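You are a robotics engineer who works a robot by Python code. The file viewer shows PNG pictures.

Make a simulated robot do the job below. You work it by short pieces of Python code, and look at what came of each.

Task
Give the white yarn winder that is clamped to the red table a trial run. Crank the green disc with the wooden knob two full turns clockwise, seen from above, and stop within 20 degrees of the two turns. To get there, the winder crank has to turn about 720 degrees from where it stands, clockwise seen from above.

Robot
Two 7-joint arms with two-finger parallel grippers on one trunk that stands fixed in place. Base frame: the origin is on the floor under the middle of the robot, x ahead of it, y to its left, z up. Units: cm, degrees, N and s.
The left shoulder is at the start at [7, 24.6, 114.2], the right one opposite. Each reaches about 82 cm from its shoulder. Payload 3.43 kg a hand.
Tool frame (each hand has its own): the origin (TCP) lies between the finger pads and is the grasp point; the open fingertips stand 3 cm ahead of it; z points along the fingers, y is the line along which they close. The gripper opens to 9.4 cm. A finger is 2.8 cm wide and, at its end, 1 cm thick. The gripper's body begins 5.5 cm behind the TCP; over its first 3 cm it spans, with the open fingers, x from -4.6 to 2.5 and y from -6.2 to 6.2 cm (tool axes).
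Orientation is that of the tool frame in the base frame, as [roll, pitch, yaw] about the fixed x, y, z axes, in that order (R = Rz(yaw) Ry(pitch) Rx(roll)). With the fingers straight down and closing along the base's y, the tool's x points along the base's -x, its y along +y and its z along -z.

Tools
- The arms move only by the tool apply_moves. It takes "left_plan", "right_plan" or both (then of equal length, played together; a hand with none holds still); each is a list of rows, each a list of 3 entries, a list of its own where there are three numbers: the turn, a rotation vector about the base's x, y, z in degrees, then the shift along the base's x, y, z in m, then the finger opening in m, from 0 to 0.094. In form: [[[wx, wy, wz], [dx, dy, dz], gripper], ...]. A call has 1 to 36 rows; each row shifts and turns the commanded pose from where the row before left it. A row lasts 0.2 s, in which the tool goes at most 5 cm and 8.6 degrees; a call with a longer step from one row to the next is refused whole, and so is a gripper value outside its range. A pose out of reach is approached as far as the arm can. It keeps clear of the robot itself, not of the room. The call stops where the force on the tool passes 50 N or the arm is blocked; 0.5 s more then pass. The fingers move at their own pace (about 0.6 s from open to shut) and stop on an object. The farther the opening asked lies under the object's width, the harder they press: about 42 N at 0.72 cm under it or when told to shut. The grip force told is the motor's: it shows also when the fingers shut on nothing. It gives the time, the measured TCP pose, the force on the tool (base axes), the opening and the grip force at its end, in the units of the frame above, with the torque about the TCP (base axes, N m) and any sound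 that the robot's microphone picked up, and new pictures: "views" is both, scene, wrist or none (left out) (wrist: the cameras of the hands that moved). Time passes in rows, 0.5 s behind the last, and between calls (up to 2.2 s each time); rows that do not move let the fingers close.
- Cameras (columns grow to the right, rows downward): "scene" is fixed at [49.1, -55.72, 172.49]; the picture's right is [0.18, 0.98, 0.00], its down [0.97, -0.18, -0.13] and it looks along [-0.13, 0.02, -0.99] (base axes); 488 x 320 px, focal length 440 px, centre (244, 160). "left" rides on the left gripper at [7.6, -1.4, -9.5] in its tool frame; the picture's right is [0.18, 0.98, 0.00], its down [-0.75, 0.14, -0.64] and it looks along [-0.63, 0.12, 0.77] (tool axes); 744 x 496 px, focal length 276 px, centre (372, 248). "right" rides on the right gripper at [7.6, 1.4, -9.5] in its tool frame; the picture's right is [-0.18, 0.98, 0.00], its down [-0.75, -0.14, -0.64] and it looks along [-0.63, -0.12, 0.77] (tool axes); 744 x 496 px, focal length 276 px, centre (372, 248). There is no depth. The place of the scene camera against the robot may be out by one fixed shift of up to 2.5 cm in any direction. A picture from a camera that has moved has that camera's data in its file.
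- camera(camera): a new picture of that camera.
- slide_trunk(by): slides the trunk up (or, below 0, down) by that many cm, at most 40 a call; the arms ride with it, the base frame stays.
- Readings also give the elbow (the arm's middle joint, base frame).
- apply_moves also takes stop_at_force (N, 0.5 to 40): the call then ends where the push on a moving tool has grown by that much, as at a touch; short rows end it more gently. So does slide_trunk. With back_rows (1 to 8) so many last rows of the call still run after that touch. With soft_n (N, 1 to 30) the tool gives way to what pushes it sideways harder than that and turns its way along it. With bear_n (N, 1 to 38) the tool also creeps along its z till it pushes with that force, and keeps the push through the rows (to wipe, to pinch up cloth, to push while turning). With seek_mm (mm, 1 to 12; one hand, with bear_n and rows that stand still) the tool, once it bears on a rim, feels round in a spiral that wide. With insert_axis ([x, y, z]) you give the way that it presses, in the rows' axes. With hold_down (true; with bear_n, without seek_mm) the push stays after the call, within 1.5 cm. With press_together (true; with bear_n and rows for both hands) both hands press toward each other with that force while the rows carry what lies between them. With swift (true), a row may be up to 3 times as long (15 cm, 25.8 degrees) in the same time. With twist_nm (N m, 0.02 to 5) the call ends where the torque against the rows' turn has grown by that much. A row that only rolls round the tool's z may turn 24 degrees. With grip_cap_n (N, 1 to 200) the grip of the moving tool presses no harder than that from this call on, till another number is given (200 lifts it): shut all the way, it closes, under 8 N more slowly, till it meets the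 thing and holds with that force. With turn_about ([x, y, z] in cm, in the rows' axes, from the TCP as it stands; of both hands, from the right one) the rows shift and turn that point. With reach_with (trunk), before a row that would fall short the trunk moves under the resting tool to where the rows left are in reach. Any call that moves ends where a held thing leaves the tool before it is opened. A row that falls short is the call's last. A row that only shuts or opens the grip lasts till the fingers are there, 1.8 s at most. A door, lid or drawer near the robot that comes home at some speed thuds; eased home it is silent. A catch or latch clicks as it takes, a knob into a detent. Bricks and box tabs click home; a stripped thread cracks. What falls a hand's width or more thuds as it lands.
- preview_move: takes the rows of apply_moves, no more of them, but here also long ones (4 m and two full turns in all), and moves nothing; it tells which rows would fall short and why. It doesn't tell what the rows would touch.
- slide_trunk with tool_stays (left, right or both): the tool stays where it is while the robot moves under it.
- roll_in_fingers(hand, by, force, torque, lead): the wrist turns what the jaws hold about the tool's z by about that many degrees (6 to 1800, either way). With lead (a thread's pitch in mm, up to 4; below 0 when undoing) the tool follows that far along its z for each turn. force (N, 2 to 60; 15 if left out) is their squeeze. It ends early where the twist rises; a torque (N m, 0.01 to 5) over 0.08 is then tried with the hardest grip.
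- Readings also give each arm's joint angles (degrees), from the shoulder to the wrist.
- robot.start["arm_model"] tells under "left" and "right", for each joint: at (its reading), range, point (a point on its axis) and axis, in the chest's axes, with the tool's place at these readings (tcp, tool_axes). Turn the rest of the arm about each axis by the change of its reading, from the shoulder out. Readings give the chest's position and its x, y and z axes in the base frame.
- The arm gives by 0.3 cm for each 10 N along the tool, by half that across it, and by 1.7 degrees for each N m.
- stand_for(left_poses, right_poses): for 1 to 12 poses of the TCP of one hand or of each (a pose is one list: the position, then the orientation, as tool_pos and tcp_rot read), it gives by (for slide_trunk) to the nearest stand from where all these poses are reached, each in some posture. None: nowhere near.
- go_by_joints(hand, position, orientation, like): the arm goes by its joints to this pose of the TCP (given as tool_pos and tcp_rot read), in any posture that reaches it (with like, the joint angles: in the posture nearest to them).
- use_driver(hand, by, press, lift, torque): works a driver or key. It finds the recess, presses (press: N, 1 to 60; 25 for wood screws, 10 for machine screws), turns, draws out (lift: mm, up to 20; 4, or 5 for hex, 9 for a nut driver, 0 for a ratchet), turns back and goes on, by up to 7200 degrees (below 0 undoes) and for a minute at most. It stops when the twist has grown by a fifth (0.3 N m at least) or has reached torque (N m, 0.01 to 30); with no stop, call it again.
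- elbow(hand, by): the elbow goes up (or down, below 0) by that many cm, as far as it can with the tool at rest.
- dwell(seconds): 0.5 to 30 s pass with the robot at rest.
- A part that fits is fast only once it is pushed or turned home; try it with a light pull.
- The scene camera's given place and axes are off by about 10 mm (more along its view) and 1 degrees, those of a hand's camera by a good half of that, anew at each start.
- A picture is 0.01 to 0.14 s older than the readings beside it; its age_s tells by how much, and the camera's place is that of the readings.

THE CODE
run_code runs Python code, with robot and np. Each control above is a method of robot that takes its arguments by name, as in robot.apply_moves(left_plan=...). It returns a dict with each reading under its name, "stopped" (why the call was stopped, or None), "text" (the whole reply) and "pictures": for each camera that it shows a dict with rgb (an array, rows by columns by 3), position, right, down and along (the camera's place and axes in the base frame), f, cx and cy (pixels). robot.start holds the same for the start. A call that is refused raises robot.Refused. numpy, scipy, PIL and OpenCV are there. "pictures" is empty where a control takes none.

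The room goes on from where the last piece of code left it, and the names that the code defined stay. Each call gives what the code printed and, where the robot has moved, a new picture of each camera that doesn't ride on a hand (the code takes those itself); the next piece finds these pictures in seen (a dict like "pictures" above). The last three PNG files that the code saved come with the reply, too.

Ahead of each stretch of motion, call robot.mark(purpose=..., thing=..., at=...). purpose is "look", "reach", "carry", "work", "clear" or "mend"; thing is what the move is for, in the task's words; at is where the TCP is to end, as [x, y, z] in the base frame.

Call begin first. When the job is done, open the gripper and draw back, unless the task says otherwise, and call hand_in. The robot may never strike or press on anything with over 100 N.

Request:
begin()

```text
The code runs in /workdir/runs/start0.
time_s: 0.0
left_tool_pos: [49.05, -7.47, 96.8]
left_tcp_rot: [-180.0, 0.0, -179.8]
left_contact_force: [1.3, 0.2, 0.1]
left_torque: [-0.01, -0.01, 0.02]
left_finger_gap: 9.37
left_finger_force: 0.1
left_joint angles: [112.3, -0.7, 65.4, 76.0, 93.4, 87.2, -137.9]
left_elbow: [34.36, 21.64, 123.83]
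right_tool_pos: [7.84, -61.36, 98.18]
right_tcp_rot: [180.0, 0.0, 180.0]
right_contact_force: [0.8, 0.3, 0.3]
right_torque: [-0.01, 0.01, -0.02]
right_finger_gap: 9.39
right_finger_force: 0.0
right_joint angles: [105.0, 21.9, -94.8, 119.4, -132.2, 99.1, 8.5]
right_elbow: [31.57, -38.07, 121.17]
trunk travel left (down, up): [-72.2, 11.8]
chest position: [-0.01, -0.05, 114.08]
chest axes: [[1.0, 0.0002, -0.0001], [-0.0002, 1.0, 0.0002], [0.0001, -0.0002, 1.0]]
at 0 s; pictures: scene
```

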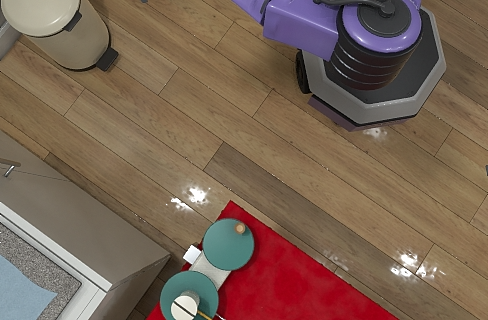

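```python
from PIL import Image
import json
print(robot.start.keys())
print(robot.start['arm_model'])
P={}
for c in ['scene','left','right']:
    r=robot.camera(camera=c)
    p=r['pictures'][c];P[c]=p
    print(c,{k:v for k,v in p.items() if k!='rgb'})
    im=Image.fromarray(p['rgb'])
    if c=='scene': im=im.resize((im.width*3,im.height*3),Image.LANCZOS)
    im.save(f'{c}.png')
```

```text
dict_keys(['stopped', 'text', 'time_s', 'left_tool_pos', 'left_tcp_rot', 'left_contact_force', 'left_torque', 'left_finger_gap', 'left_finger_force', 'left_joint angles', 'left_elbow', 'right_tool_pos', 'right_tcp_rot', 'right_contact_force', 'right_torque', 'right_finger_gap', 'right_finger_force', 'right_joint angles', 'right_elbow', 'trunk travel left (down, up)', 'chest position', 'chest axes', 'pictures', 'arm_model'])
{'left': {'at': [112.35, -0.71, 65.39, 76.01, 93.38, 87.24, -137.94], 'range': [[-66.0, 170.0], [-23.0, 147.0], [-147.0, 147.0], [2.0, 144.0], [-164.0, 164.0], [-164.0, 164.0], [-172.0, 172.0]], 'point': [[6.99, 17.73, 0.0], [6.99, 24.65, 0.0], [15.02, 24.55, 3.31], [34.2, 21.6, 9.86], [40.68, 12.74, 8.17], [49.03, -7.39, 1.67], [49.04, -7.39, -3.83]], 'axis': [[0.0, -1.0, 0.0002], [-0.3803, 0.0002, 0.9248], [-0.9248, 0.0124, -0.3803], [0.3506, 0.4162, -0.839], [-0.3671, 0.8852, 0.2858], [0.5791, 0.6436, 0.5004], [-0.0006, 0.0002, 1.0]], 'slides': [False, False, False, False, False, False, False], 'tcp': [49.05, -7.4, -17.33], 'tool_axes': [[-1.0, -0.001, -0.0006], [-0.001, 1.0, -0.0002], [0.0006, -0.0002, -1.0]]}, 'right': {'at': [105.03, 21.91, -94.83, 119.4, -132.17, 99.12, 8.47], 'range': [[-66.0, 170.0], [-23.0, 147.0], [-147.0, 147.0], [2.0, 144.0], [-164.0, 164.0], [-164.0, 164.0], [-172.0, 172.0]], 'point': [[6.99, -17.68, 0.01], [6.99, -24.6, 0.01], [14.77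, -27.84, 2.11], [31.8, -38.15, 6.94], [25.3, -47.12, 6.14], [7.75, -61.27, 3.15], [7.75, -61.27, -2.35]], 'axis': [[0.0, -1.0, 0.0002], [0.2595, -0.0002, -0.9657], [0.896, -0.3731, 0.2409], [0.2282, -0.0784, -0.9704], [-0.7717, -0.6222, -0.1312], [0.1276, -0.8567, -0.4998], [0.0002, -0.0004, -1.0]], 'slides': [False, False, False, False, False, False, False], 'tcp': [7.75, -61.28, -15.85], 'tool_axes': [[-1.0, 0.0, -0.0002], [0.0, 1.0, -0.0004], [0.0002, -0.0004, -1.0]]}}
scene {'position': array([ 49.1 , -55.72, 172.49]), 'right': array([0.183 , 0.9831, 0.    ]), 'down': array([ 0.9748, -0.1815, -0.1294]), 'along': array([-0.1272,  0.0237, -0.9916]), 'f': 439.6, 'cx': 244.0, 'cy': 160.0, 'age_s': 0.047}
left {'position': array([ 41.43,  -8.77, 106.19]), 'right': array([-1.850e-01,  9.828e-01,  6.000e-04]), 'down': array([0.7534, 0.1415, 0.6421]), 'along': array([ 0.631 ,  0.1193, -0.7665]), 'f': 276.3, 'cx': 372.0, 'cy': 248.0, 'age_s': 0.039}
right {'position': array([  0.3 , -59.97, 107.75]), 'right': array([0.1842, 0.9828, 0.0019]), 'down': array([ 0.7533, -0.1425,  0.6421]), 'along': array([ 0.6313, -0.1168, -0.7666]), 'f': 276.3, 'cx': 372.0, 'cy': 248.0, 'age_s': 0.046}
at 0 s; pictures: scene.png, left.png, right.png
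```

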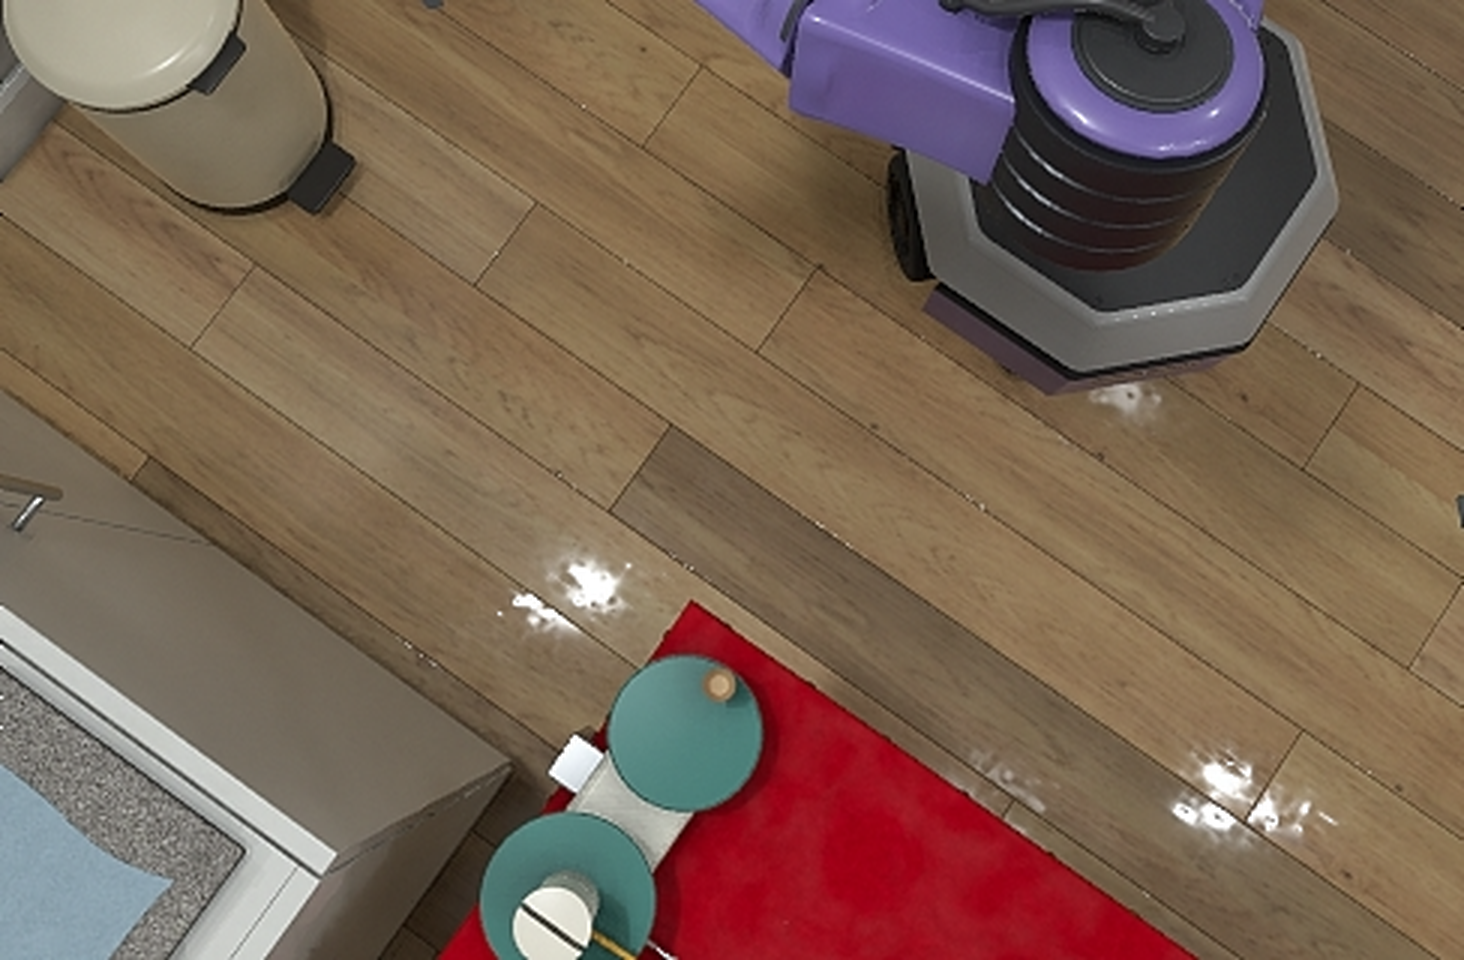

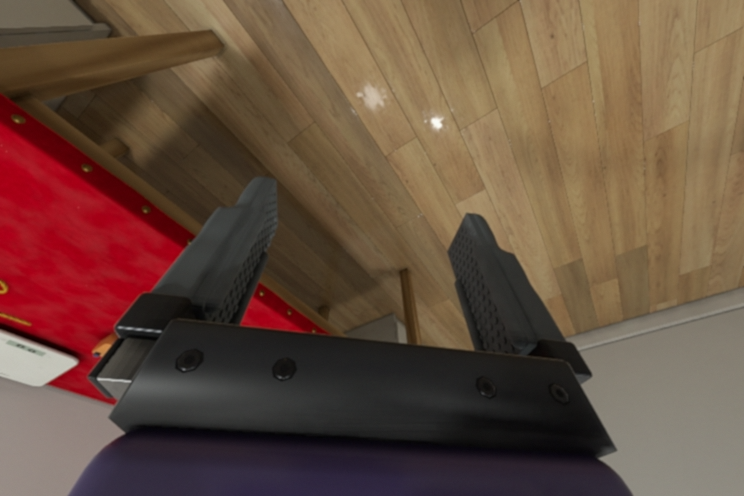

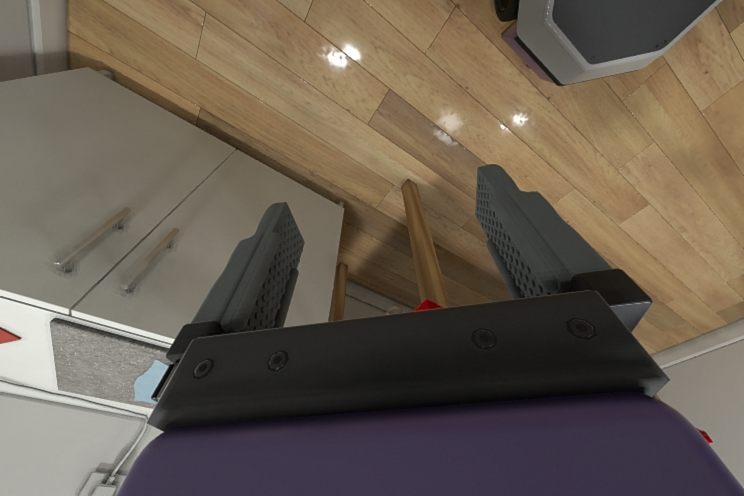

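```python
def crop(p,x0,y0,x1,y1,s,name):
    im=Image.fromarray(p['rgb'] if isinstance(p,dict) else p).crop((x0,y0,x1,y1)).resize(((x1-x0)*s,(y1-y0)*s),Image.BICUBIC)
    im.save(name)
def ray(p,u,v):
    d=np.array(p['along'])+(u-p['cx'])/p['f']*np.array(p['right'])+(v-p['cy'])/p['f']*np.array(p['down'])
    return np.array(p['position']),d/np.linalg.norm(d)
def atz(p,u,v,z):
    o,d=ray(p,u,v);return o+d*(z-o[2])/d[2]
def proj(p,X):
    d=np.array(X)-p['position'];w=d@p['along']
    return np.array([p['cx']+p['f']*(d@p['right'])/w,p['cy']+p['f']*(d@p['down'])/w])
def tri(rs):
    A=np.zeros((3,3));b=np.zeros(3)
    for o,d in rs:
        M=np.eye(3)-np.outer(d,d);A+=M;b+=M@o
    X=np.linalg.solve(A,b)
    return X,[np.linalg.norm(np.cross(X-o,d)) for o,d in rs]
crop(P['scene'],140,190,290,320,8,'a.png')
crop(P['right'],380,260,480,330,10,'b.png')
crop(P['left'],0,230,200,430,5,'c.png')
print(tri([ray(P['scene'],230.7,200.3),ray(P['right'],427,300)]))
```

```text
(array([ 44.73836408, -57.55027038,  72.36745961]), [np.float64(0.43416485967793045), np.float64(0.43416485967791096)])
at 0 s; pictures: a.png, b.png, c.png
```

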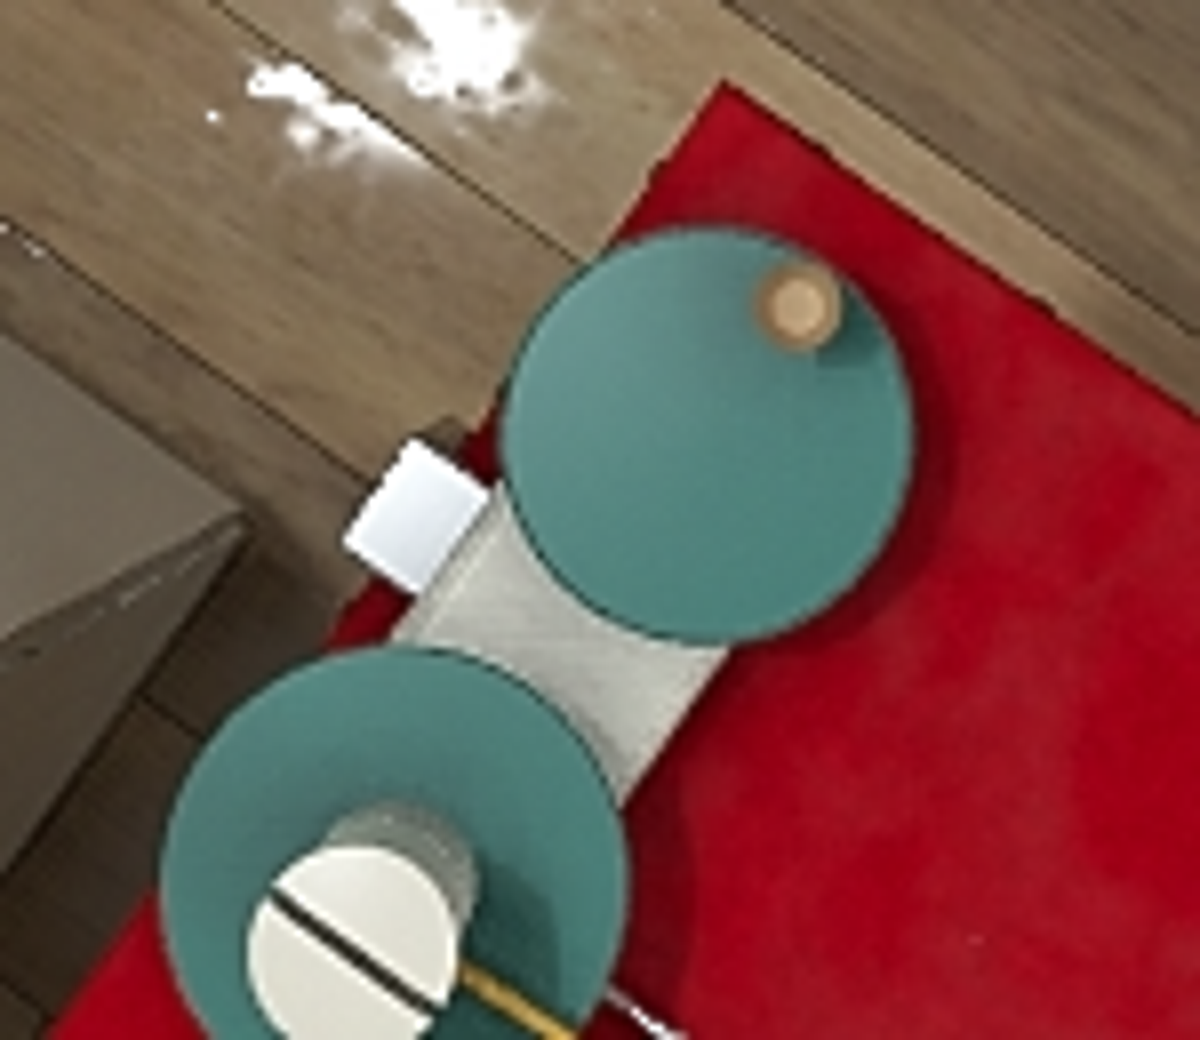

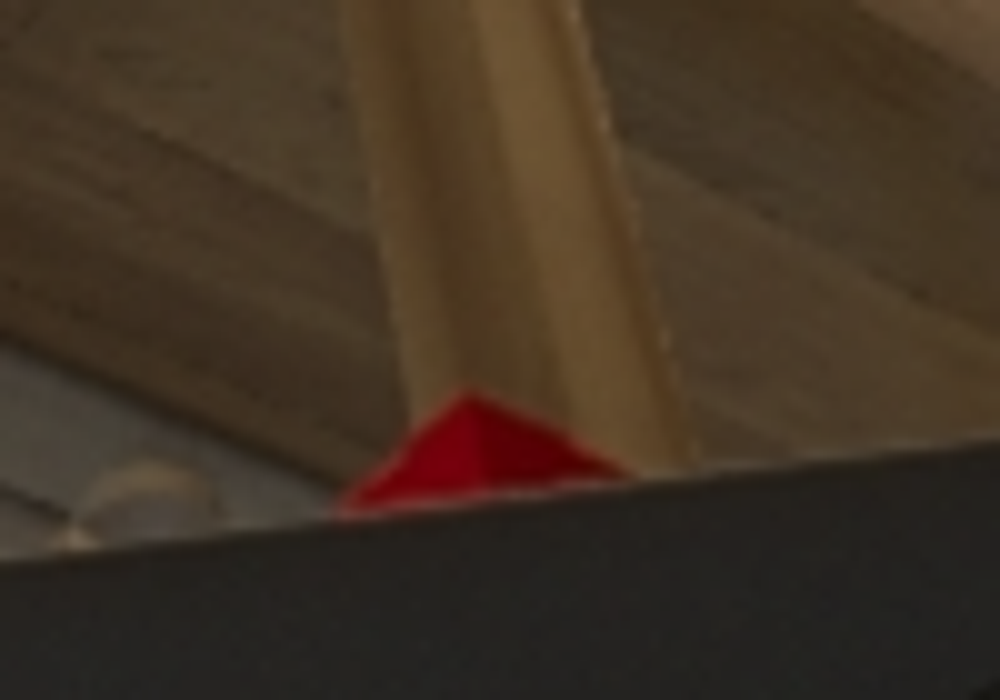

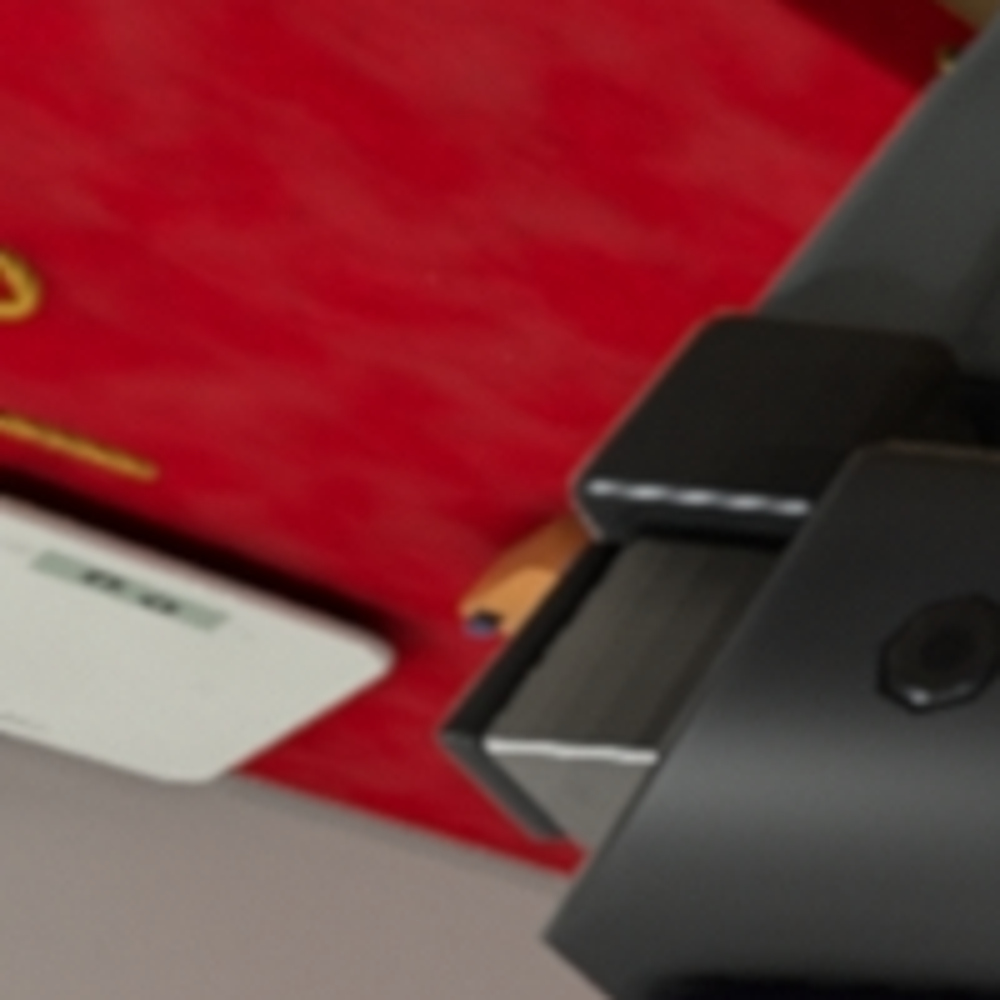

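```python
from scipy.spatial.transform import Rotation as Rot
s=P['scene']
for z in (80,83,86): print(z,'disc',atz(s,228.5,244.4,z),'knob',atz(s,239.8,228.3,z+4),'spool',atz(s,189.4,299.8,z))
def Rm(rpy): return Rot.from_euler('xyz',rpy,degrees=True)
def line_rows(p0,r0,p1,r1,g0,g1,n,ease=True):
    t=np.linspace(0,1,n+1)
    if ease: t=0.5*t+0.5*(3*t**2-2*t**3)
    w=(Rm(r1)*Rm(r0).inv()).as_rotvec(degrees=True);d=(np.array(p1)-np.array(p0))/100
    return [[(w*(b-a)).tolist(),(d*(b-a)).tolist(),float(g0+(g1-g0)*b)] for a,b in zip(t[:-1],t[1:])]
p0=robot.start['right_tool_pos'];r0=robot.start['right_tcp_rot']
RY=[180,0,135]
rows=line_rows(p0,r0,[42,-53,98],RY,.094,.094,10)+line_rows([42,-53,98],RY,[51,-57,86],RY,.094,.094,4)
c=np.array([54,-60]);a0=np.arctan2(3,-3);pp=np.array([51,-57.])
for k in range(1,13):
    q=c+4.2*np.array([np.cos(a0-k*np.pi/6),np.sin(a0-k*np.pi/6)])
    rows.append([[0,0,0],[(q-pp)[0]/100,(q-pp)[1]/100,0],.094]);pp=q
print(robot.preview_move(right_plan=rows)['text'])
```

```text
80 disc [ 53.9683499  -59.88843314  80.        ] knob [ 51.0684121  -56.93508627  84.        ] spool [ 63.43564657 -69.7020476   80.        ]
83 disc [ 53.8104404 -59.7532261  83.       ] knob [ 51.00167873 -56.89389225  87.        ] spool [ 62.97065642 -69.24852676  83.        ]
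86 disc [ 53.6525309  -59.61801905  86.        ] knob [ 50.93494535 -56.85269823  90.        ] spool [ 62.50566626 -68.79500591  86.        ]
right hand would fall short: row 19 (row 19: the arm is stretched; short by 1.0 cm and 0.0 degrees; another posture of the arm reaches the last pose; with reach_with the robot looks for a place from which the rows are in reach)
at 0 s; pictures: scene
```

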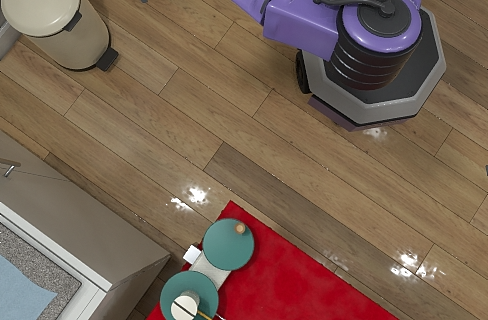

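```python
def test(RY,cx,cy,z,r=4.5):
    c=np.array([cx,cy]);a0=np.arctan2(3,-3);pp=c+r*np.array([np.cos(a0),np.sin(a0)])
    rows=line_rows(p0,r0,[42,-51,96],RY,.094,.094,10)+line_rows([42,-51,96],RY,[pp[0],pp[1],z],RY,.094,.094,4)
    for k in range(1,13):
        q=c+r*np.array([np.cos(a0-k*np.pi/6),np.sin(a0-k*np.pi/6)])
        rows.append([[0,0,0],[(q-pp)[0]/100,(q-pp)[1]/100,0],.094]);pp=q
    print(RY,cx,cy,z,robot.preview_move(right_plan=rows)['text'])
for pit in (15,20,25):
    test([180,pit,140],54,-60,84)
    test([180,pit,140],56,-61.5,83)
```

```text
[180, 15, 140] 54 -60 84 every row is in reach
[180, 15, 140] 56 -61.5 83 every row is in reach
[180, 20, 140] 54 -60 84 every row is in reach
[180, 20, 140] 56 -61.5 83 every row is in reach
[180, 25, 140] 54 -60 84 every row is in reach
[180, 25, 140] 56 -61.5 83 every row is in reach
at 0 s; pictures: scene
```

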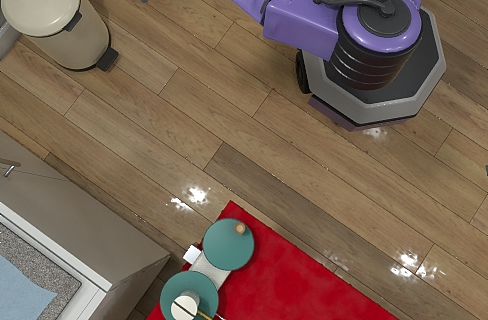

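```python
RY=[180,20,140]
W1=[43,-51,96]
robot.mark(purpose='reach',thing='wooden knob of the winder crank',at=W1)
r=robot.apply_moves(right_plan=line_rows(p0,r0,W1,RY,.094,.094,11),views='none')
print(r['text'])
A=robot.camera(camera='right')['pictures']['right']
print({k:v for k,v in A.items() if k!='rgb'})
crop(A,0,0,744,496,2,'a.png')
```

```text
time_s: 4.0
left_tool_pos: [49.08, -7.47, 96.79]
left_tcp_rot: [-180.0, 0.0, -179.8]
left_contact_force: [0.5, 0.1, -0.8]
left_torque: [-0.02, -0.01, 0.02]
left_finger_gap: 9.37
left_finger_force: 0.0
left_joint angles: [112.4, -0.8, 65.4, 75.9, 93.4, 87.3, -138.0]
left_elbow: [34.36, 21.64, 123.83]
right_tool_pos: [42.93, -50.83, 96.16]
right_tcp_rot: [-179.7, 19.9, 140.2]
right_contact_force: [1.4, -0.1, -0.2]
right_torque: [0.01, 0.0, 0.01]
right_finger_gap: 9.39
right_finger_force: 0.1
right_joint angles: [132.3, -14.5, -52.4, 116.7, -116.2, 46.8, 117.6]
right_elbow: [29.57, -19.66, 132.51]
right joints allow a turn about the tool's z of: [60.0, -330.0]
trunk travel left (down, up): [-72.2, 11.8]
chest position: [0.04, 0.05, 114.08]
chest axes: [[1.0, 0.0, -0.0002], [0.0, 1.0, 0.0], [0.0002, 0.0, 1.0]]
{'position': array([ 35.83, -43.23, 102.54]), 'right': array([0.7649, 0.6415, 0.0578]), 'down': array([ 0.2865, -0.4193,  0.8615]), 'along': array([ 0.5769, -0.6424, -0.5045]), 'f': 276.3, 'cx': 372.0, 'cy': 248.0, 'age_s': 0.039}
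at 4 s; pictures: scene, a.png
```

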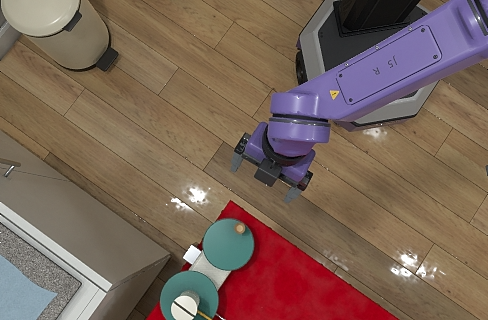

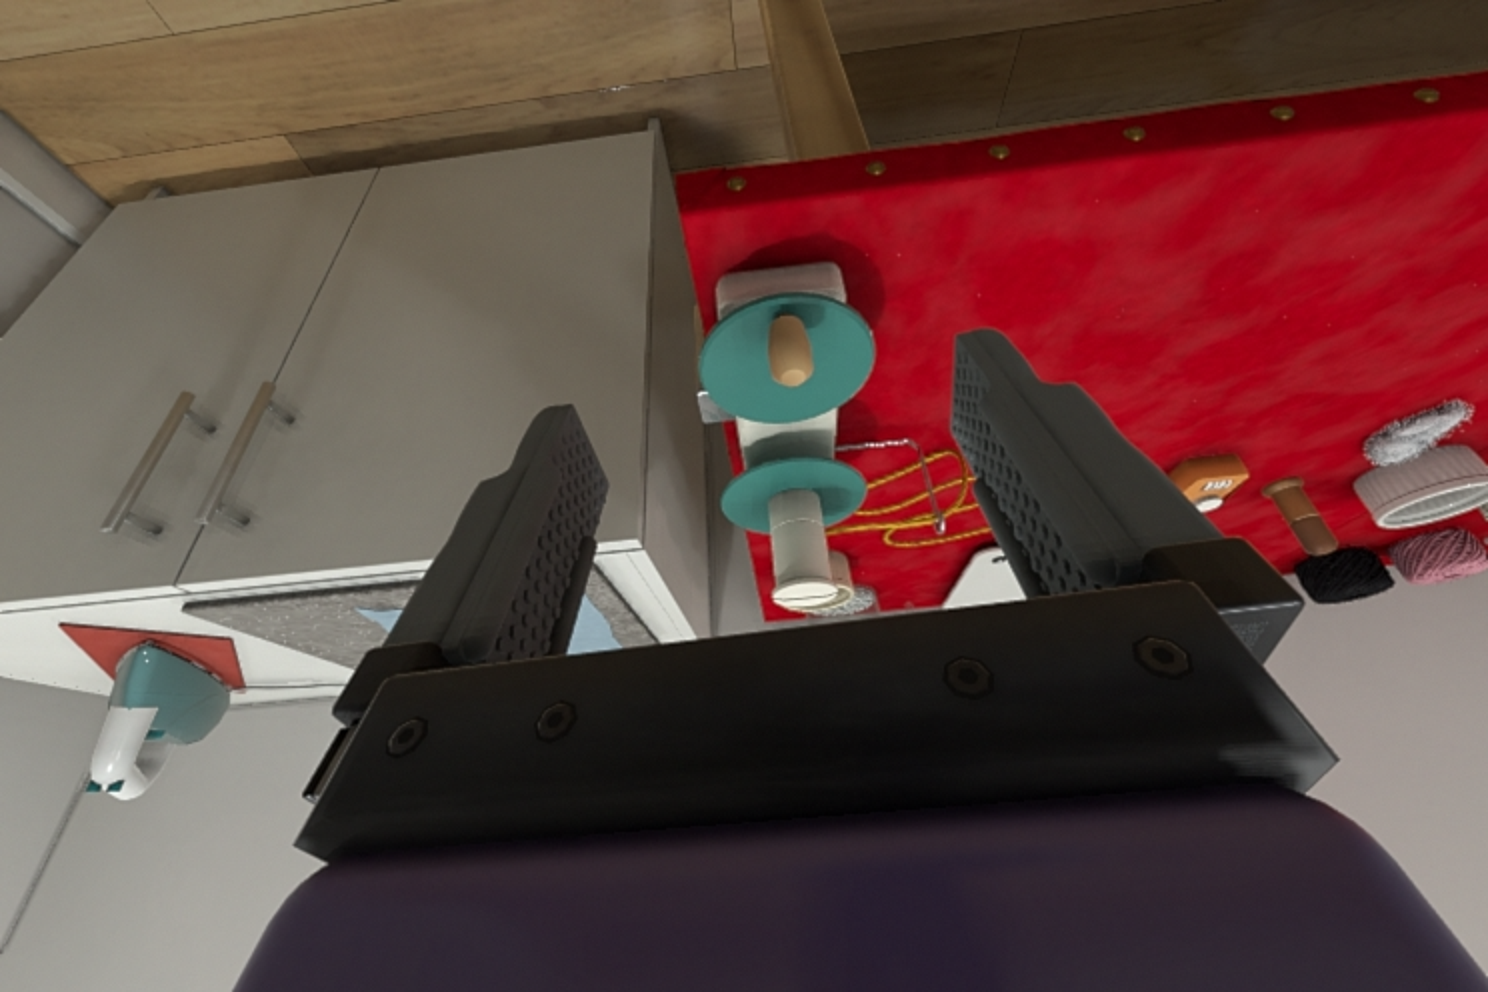

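```python
S1=seen['scene']
# average several stills for less grain
def avg(c,n=6):
    ps=[robot.camera(camera=c)['pictures'][c] for _ in range(n)]
    p=dict(ps[0]);p['rgb']=np.mean([q['rgb'] for q in ps],0).round().astype(np.uint8);return p
A=avg('right');S1=avg('scene')
crop(A,335,120,455,320,6,'a.png')
crop(S1,190,190,270,280,12,'b.png')
crop(S1,220,110,330,220,8,'c.png')
```

```text
at 4 s; pictures: a.png, b.png, c.png
```

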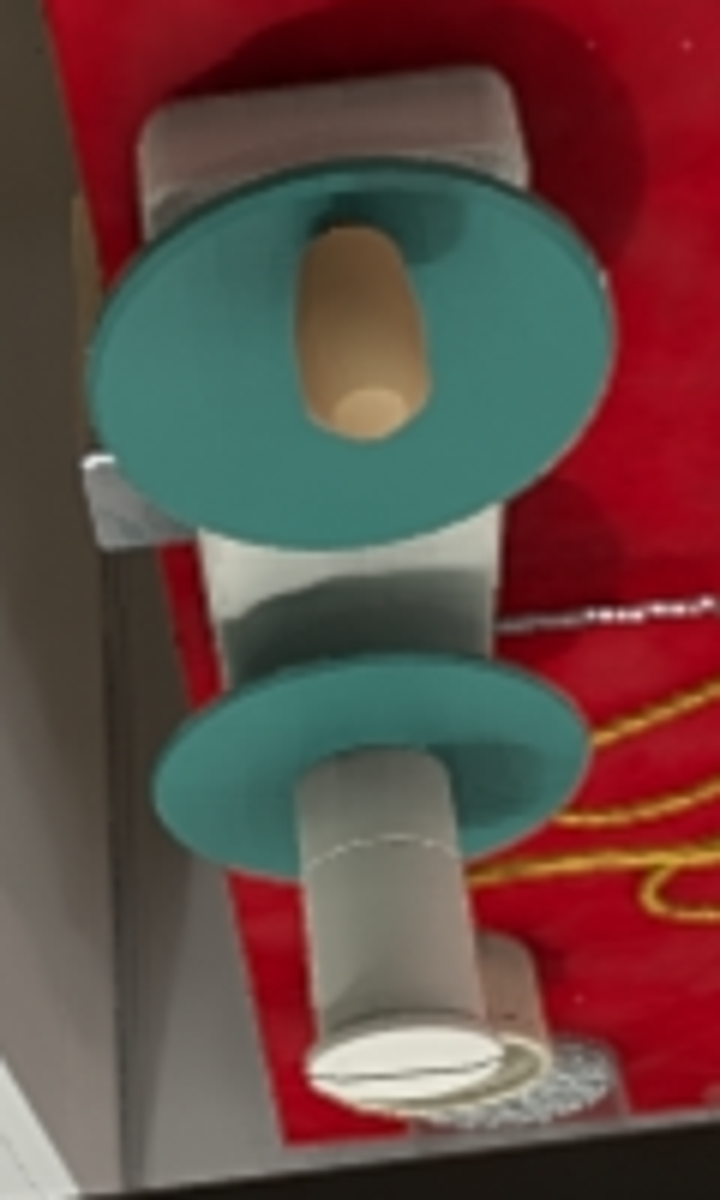

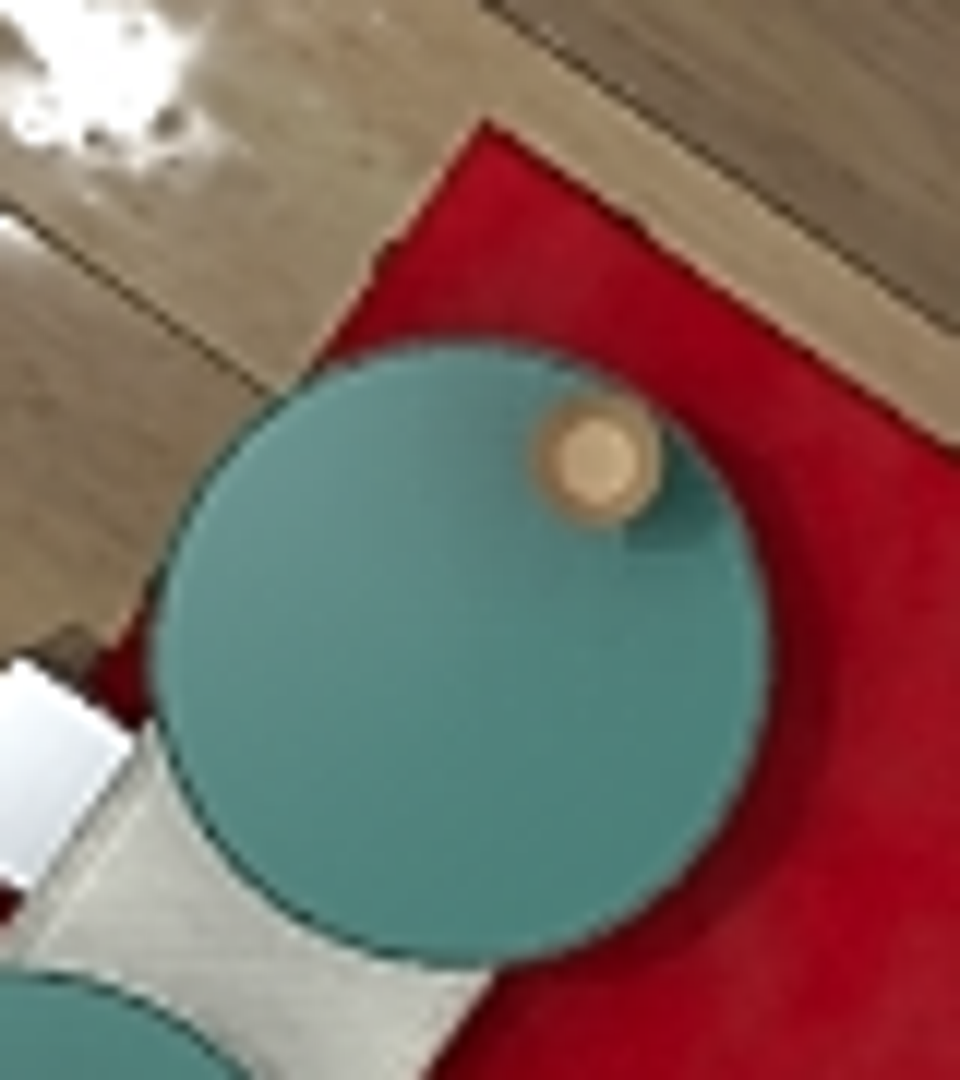

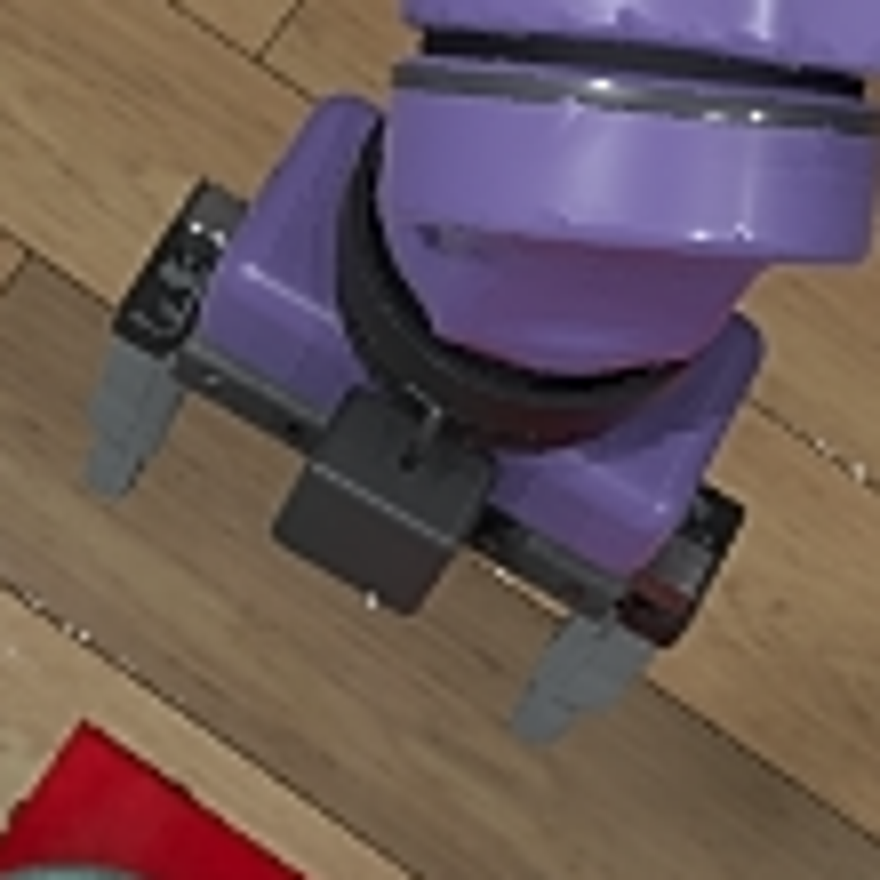

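```python
import cv2
from scipy.optimize import least_squares
from scipy import ndimage as ndi
tp=np.array(r['right_tool_pos']);Rr=Rm(r['right_tcp_rot']).as_matrix()
for sg,uv in ((-1,(233.5,171.3)),(1,(286.9,202.2))):
    X=tp+Rr@np.array([0,sg*5.1,3.0]);print(X,proj(S1,X),uv,atz(S1,*uv,X[2])-X)
print('knob top',tri([ray(S1,190+598/12,190+461/12),ray(A,335+367/6,120+413/6)]))
print('spindle top',tri([ray(S1,140+353/8,190+950/8),ray(A,335+405/6,120+1066/6)]))
print('table corner',tri([ray(S1,190+486/12,190+120/12),ray(A,682/2,210/2)]))
print('table corner bottom',tri([ray(P['right'],427,299),ray(A,676/2,174/2)]))
def greenmask(p):
    im=p['rgb'].astype(float)
    return (im[...,1]-im[...,0])
def edgepts(p,cu,cv,thr_frac=.5,rmin=5,rmax=60,n=180):
    g=greenmask(p);pts=[]
    for a in np.linspace(0,2*np.pi,n,endpoint=False):
        rr=np.arange(rmin,rmax,.1)
        u=cu+rr*np.cos(a);v=cv+rr*np.sin(a)
        val=ndi.map_coordinates(g,[v-.5,u-.5],order=1)
        pts.append((u,v,val))
    return pts
# hand-picked rim points of the top face (hand camera), in 6x crop
rimA=np.array([(88,385),(100,440),(140,490),(200,527),(260,544),(330,550),(400,542),(470,518),(540,474),(590,415),(615,340),(600,285),(560,235),(500,197),(430,177),(370,174),(300,183),(230,210),(160,262),(105,330)])/6+[335,120]
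rimS=np.array([(152,650),(175,770),(240,875),(340,945),(465,968),(590,940),(690,870),(755,765),(772,655),(750,540),(690,440),(560,358),(465,343),(350,365),(250,430),(180,525)])/12+[190,190]
def circ(p,pts,z):
    Q=np.array([atz(p,u,v,z)[:2] for u,v in pts])
    f=least_squares(lambda x:np.linalg.norm(Q-x[:2],axis=1)-x[2],[*Q.mean(0),5])
    return f.x.round(2),np.std(f.fun).round(3)
for z in (78,79,80,81,82,83): print(z,circ(A,rimA,z),circ(S1,rimS,z))
```

```text
[ 40.4329606  -55.40807402  93.36428319] [236.9317088 169.5776313] (233.5, 171.3) [ 0.19609475 -0.66560671  0.        ]
[ 46.97595635 -47.5833258   93.31406538] [286.3628724  197.28396523] (286.9, 202.2) [ 0.88091299 -0.07603603  0.        ]
knob top (array([ 51.25932632, -56.72946183,  84.21943253]), [np.float64(0.264041691115615), np.float64(0.26404169111560827)])
spindle top (array([ 63.75737869, -69.21588857,  88.94288758]), [np.float64(0.4735129888784655), np.float64(0.4735129888784531)])
table corner (array([ 45.19764602, -57.64925049,  75.39277444]), [np.float64(0.47179537477403044), np.float64(0.47179537477400774)])
table corner bottom (array([ 45.15731534, -57.29218178,  72.0110298 ]), [np.float64(0.3108693279234557), np.float64(0.3108693279234421)])
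78 (array([ 55.91, -60.7 ,   5.52]), np.float64(0.048)) (array([ 54.09, -59.97,   5.45]), np.float64(0.024))
79 (array([ 55.09, -59.99,   5.29]), np.float64(0.046)) (array([ 54.04, -59.92,   5.39]), np.float64(0.024))
80 (array([ 54.27, -59.28,   5.07]), np.float64(0.044)) (array([ 53.98, -59.88,   5.33]), np.float64(0.023))
81 (array([ 53.46, -58.56,   4.84]), np.float64(0.042)) (array([ 53.93, -59.83,   5.28]), np.float64(0.023))
82 (array([ 52.64, -57.85,   4.62]), np.float64(0.04)) (array([ 53.88, -59.79,   5.22]), np.float64(0.023))
83 (array([ 51.82, -57.14,   4.39]), np.float64(0.038)) (array([ 53.83, -59.74,   5.16]), np.float64(0.023))
at 4 s; pictures: none, as the robot has not moved
```

```python
W2=[48.9,-54.8,90]
robot.mark(purpose='reach',thing='wooden knob of the winder crank',at=W2)
r=robot.apply_moves(right_plan=line_rows(W1,RY,W2,RY,.094,.06,5),views='none')
print(r['text'])
B=avg('right')
print({k:v for k,v in B.items() if k!='rgb'})
crop(B,0,0,744,496,2,'a.png')
crop(B,310,130,480,330,6,'b.png')
```

```text
time_s: 5.5
left_tool_pos: [49.08, -7.5, 96.79]
left_tcp_rot: [-180.0, 0.0, -179.8]
left_contact_force: [-0.6, 0.5, -0.6]
left_torque: [-0.03, 0.0, -0.01]
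left_finger_gap: 9.37
left_finger_force: 0.1
left_joint angles: [112.3, -0.8, 65.4, 76.0, 93.4, 87.2, -137.9]
left_elbow: [34.37, 21.54, 124.32]
right_tool_pos: [48.79, -54.7, 90.32]
right_tcp_rot: [-180.0, 19.7, 139.9]
right_contact_force: [-0.1, -0.4, -0.5]
right_torque: [0.0, 0.03, 0.02]
right_finger_gap: 5.98
right_finger_force: 0.1
right_joint angles: [118.6, -4.8, -50.9, 98.0, -114.3, 45.2, 123.1]
right_elbow: [33.26, -24.46, 126.6]
right joints allow a turn about the tool's z of: [50.0, -330.0]
trunk travel left (down, up): [-72.2, 11.8]
chest position: [-0.04, -0.13, 114.32]
chest axes: [[1.0, 0.0, -0.0003], [0.0, 1.0, 0.0003], [0.0003, -0.0003, 1.0]]
{'position': array([ 41.86, -46.97,  96.54]), 'right': array([0.7645, 0.6417, 0.0609]), 'down': array([ 0.2878, -0.4244,  0.8585]), 'along': array([ 0.5767, -0.6388, -0.5092]), 'f': 276.3, 'cx': 372.0, 'cy': 248.0, 'age_s': 0.032}
at 5 s; pictures: scene, a.png, b.png
```

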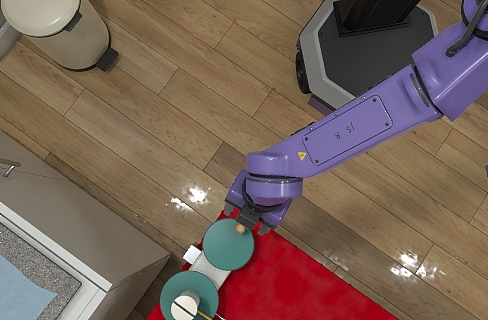

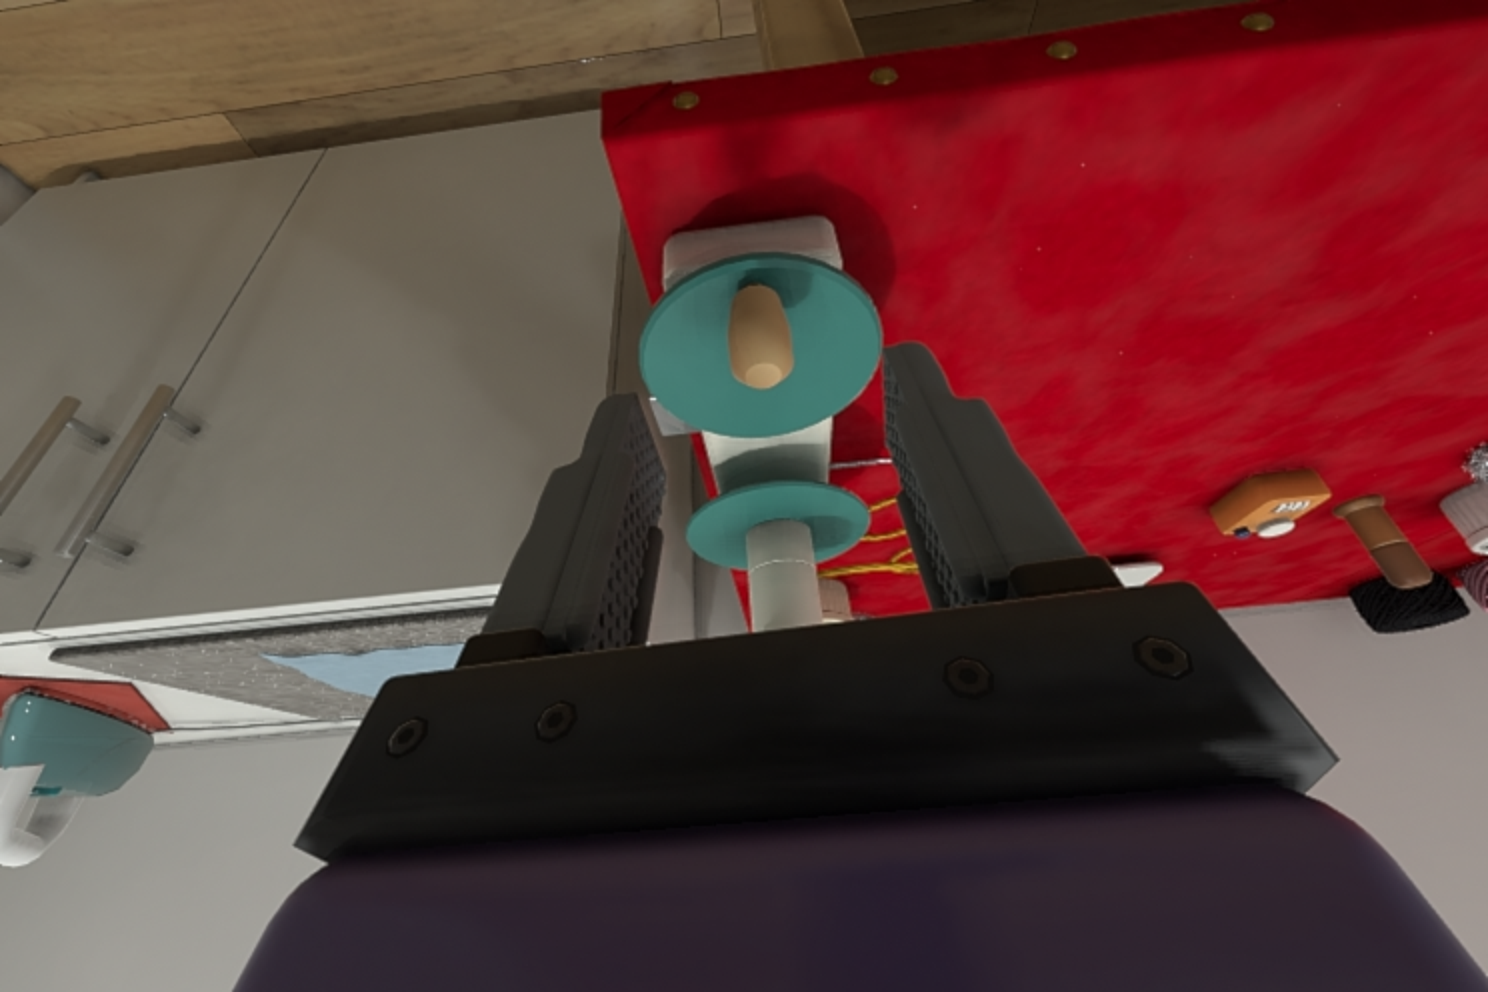

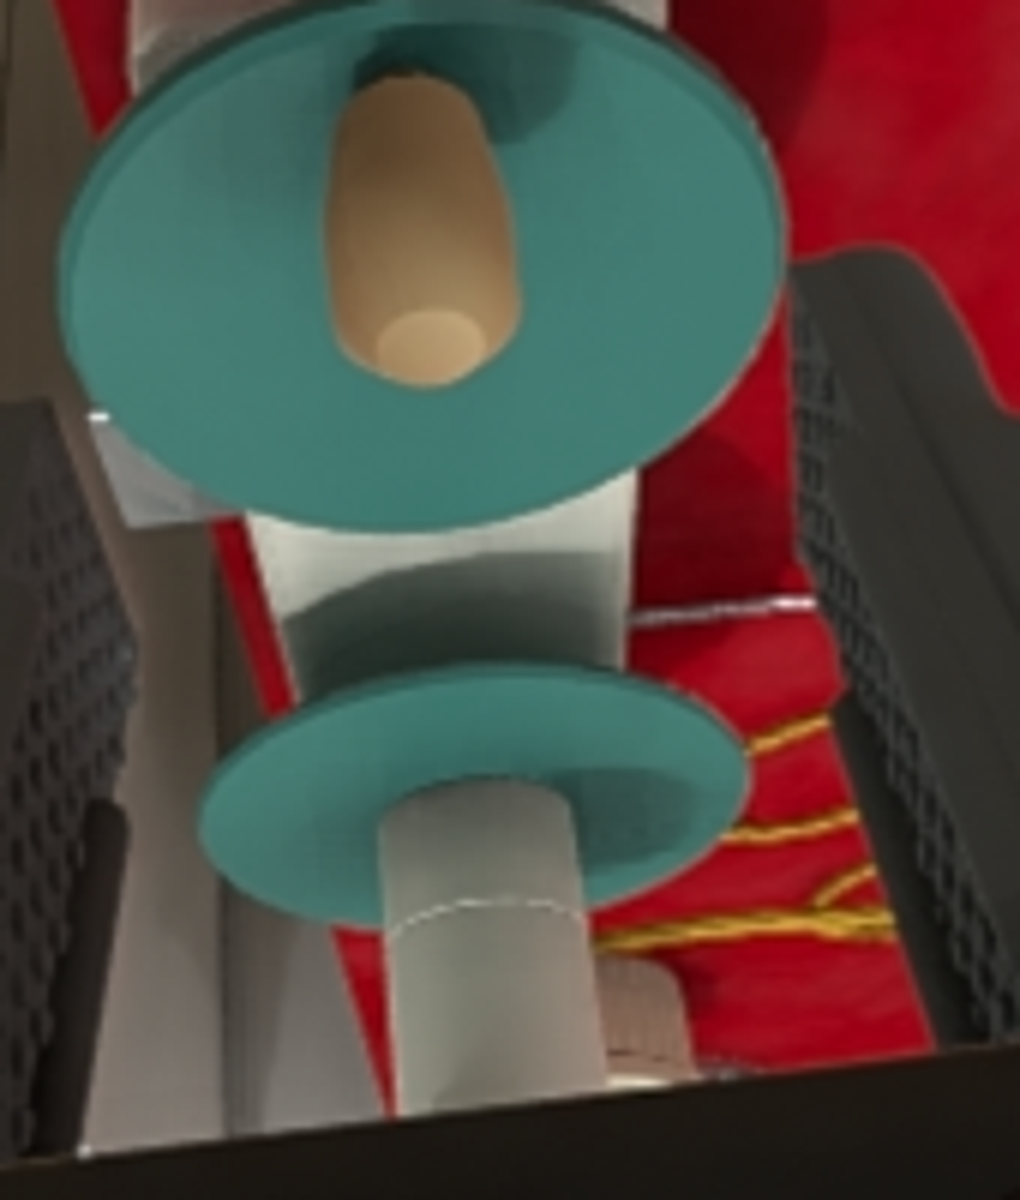

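```python
def rim_edges(p,cu,cv,ax,ay,n=120):
    im=p['rgb'].astype(float)
    pts=[]
    for a in np.linspace(0,2*np.pi,n,endpoint=False):
        t=np.arange(0.80,1.22,.002)
        u=cu+t*ax*np.cos(a);v=cv+t*ay*np.sin(a)
        col=np.stack([ndi.map_coordinates(im[...,k],[v-.5,u-.5],order=1) for k in range(3)],1)
        g=(col[:,1]-col[:,0])/(col.sum(1)+10)
        ins=g>0.10
        if not ins[:5].any(): continue
        i0=np.argmax(ins);j=i0+np.argmax(~ins[i0:])
        L=np.hypot(ax*np.cos(a),ay*np.sin(a))*.002;w=int(1.8/L)
        if j-w<0 or j+w>=len(t): continue
        ci,co=col[j-w],col[j+w];d=co-ci
        f=(col[j-w:j+w+1]-ci)@d/(d@d);k=j-w+np.argmax(f>.5)
        pts.append((u[k],v[k]))
    return np.array(pts)
eA=rim_edges(A,393.6,179,44,32.5);eB=rim_edges(B,380.5,173,60.5,46);eS=rim_edges(S1,228.5,244.6,26,26)
print(len(eA),len(eB),len(eS))
def sil_res(p,pts,c,zt,th,R):
    out=[]
    for u,v in pts:
        a=atz(p,u,v,zt)[:2]-c;b=atz(p,u,v,zt-th)[:2]-c
        t=np.clip(-a@(b-a)/((b-a)@(b-a)+1e-9),0,1)
        out.append(np.linalg.norm(a+t*(b-a))-R)
    return np.array(out)
for zt in (79,79.5,80,80.5,81):
    o=[]
    for p,e in ((A,eA),(B,eB),(S1,eS)):
        f=least_squares(lambda x:sil_res(p,e,x[:2],zt,0.4,x[2]),[54,-59.5,5.2],loss='soft_l1',f_scale=.03)
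        o.append((f.x.round(2).tolist(),round(float(np.std(f.fun)),3)))
    print(zt,o)
kA=(335+367/6,120+413/6);kB=(310+430/6,130+348/6);kS=(190+598/12,190+461/12)
print(tri([ray(A,*kA),ray(B,*kB)]),tri([ray(S1,*kS),ray(B,*kB)]))
for z in (83.5,84,84.5,85): print(z,atz(A,*kA,z),atz(B,*kB,z),atz(S1,*kS,z))
print('corner',tri([ray(A,341,105),ray(B,301,69)]),tri([ray(A,338,87),ray(B,301,46)]))
for ua,ub in (((736,185),(685,101)),((876,169),(883,76)),((1000,152),(1061,50)),((1134,134),(1257,22))):
    print('stud',tri([ray(A,ua[0]/2,ua[1]/2),ray(B,ub[0]/2,ub[1]/2)]))
S2=avg('scene');crop(S2,200,170,300,280,9,'a.png')
crop(B,290,110,500,260,6,'b.png')
```

```text
120 120 107
79 [([55.08, -60.02, 5.3], 0.066), ([55.0, -59.8, 5.34], 0.051), ([54.11, -59.98, 5.32], 0.058)]
79.5 [([54.67, -59.67, 5.18], 0.064), ([54.63, -59.43, 5.18], 0.049), ([54.08, -59.95, 5.29], 0.057)]
80 [([54.26, -59.31, 5.07], 0.062), ([54.26, -59.07, 5.03], 0.047), ([54.06, -59.93, 5.26], 0.057)]
80.5 [([53.85, -58.96, 4.96], 0.06), ([53.88, -58.71, 4.87], 0.046), ([54.03, -59.91, 5.23], 0.057)]
81 [([53.45, -58.6, 4.84], 0.058), ([53.51, -58.34, 4.72], 0.044), ([54.0, -59.88, 5.21], 0.056)]
(array([ 53.34585553, -58.12935804,  81.89495475]), [np.float64(0.07557468609716574), np.float64(0.07557468609714765)]) (array([ 51.34670805, -56.67125863,  84.04823982]), [np.float64(0.36518060833215216), np.float64(0.365180608332148)])
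83.5 [ 52.04503263 -57.0522759   83.5       ] [ 52.03161063 -56.82645124  83.5       ] [ 51.10344269 -56.93959048  83.5       ]
84 [ 51.6192177  -56.68929596  84.        ] [ 51.64159488 -56.44851982  84.        ] [ 51.09218612 -56.93273807  84.        ]
84.5 [ 51.19340277 -56.32631603  84.5       ] [ 51.25157914 -56.07058841  84.5       ] [ 51.08092956 -56.92588567  84.5       ]
85 [ 50.76758783 -55.96333609  85.        ] [ 50.86156339 -55.692657    85.        ] [ 51.069673   -56.91903327  85.        ]
corner (array([ 45.74341988, -57.59118519,  74.8691598 ]), [np.float64(0.019620255714076943), np.float64(0.01962025571410387)]) (array([ 45.56041345, -57.83513768,  71.34072737]), [np.float64(0.07232043279982472), np.float64(0.07232043279982871)])
stud (array([ 47.73791758, -55.32779412,  73.46871959]), [np.float64(0.10744542794518266), np.float64(0.10744542794518627)])
stud (array([ 52.45802342, -49.98559631,  74.39887351]), [np.float64(0.037785154610199094), np.float64(0.03778515461020317)])
stud (array([ 56.87332775, -45.58877107,  74.18001341]), [np.float64(0.011948936417140746), np.float64(0.011948936417128042)])
stud (array([ 61.62338139, -40.87062716,  73.96630703]), [np.float64(0.021185220642111525), np.float64(0.021185220642106106)])
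at 5 s; pictures: a.png, b.png
```

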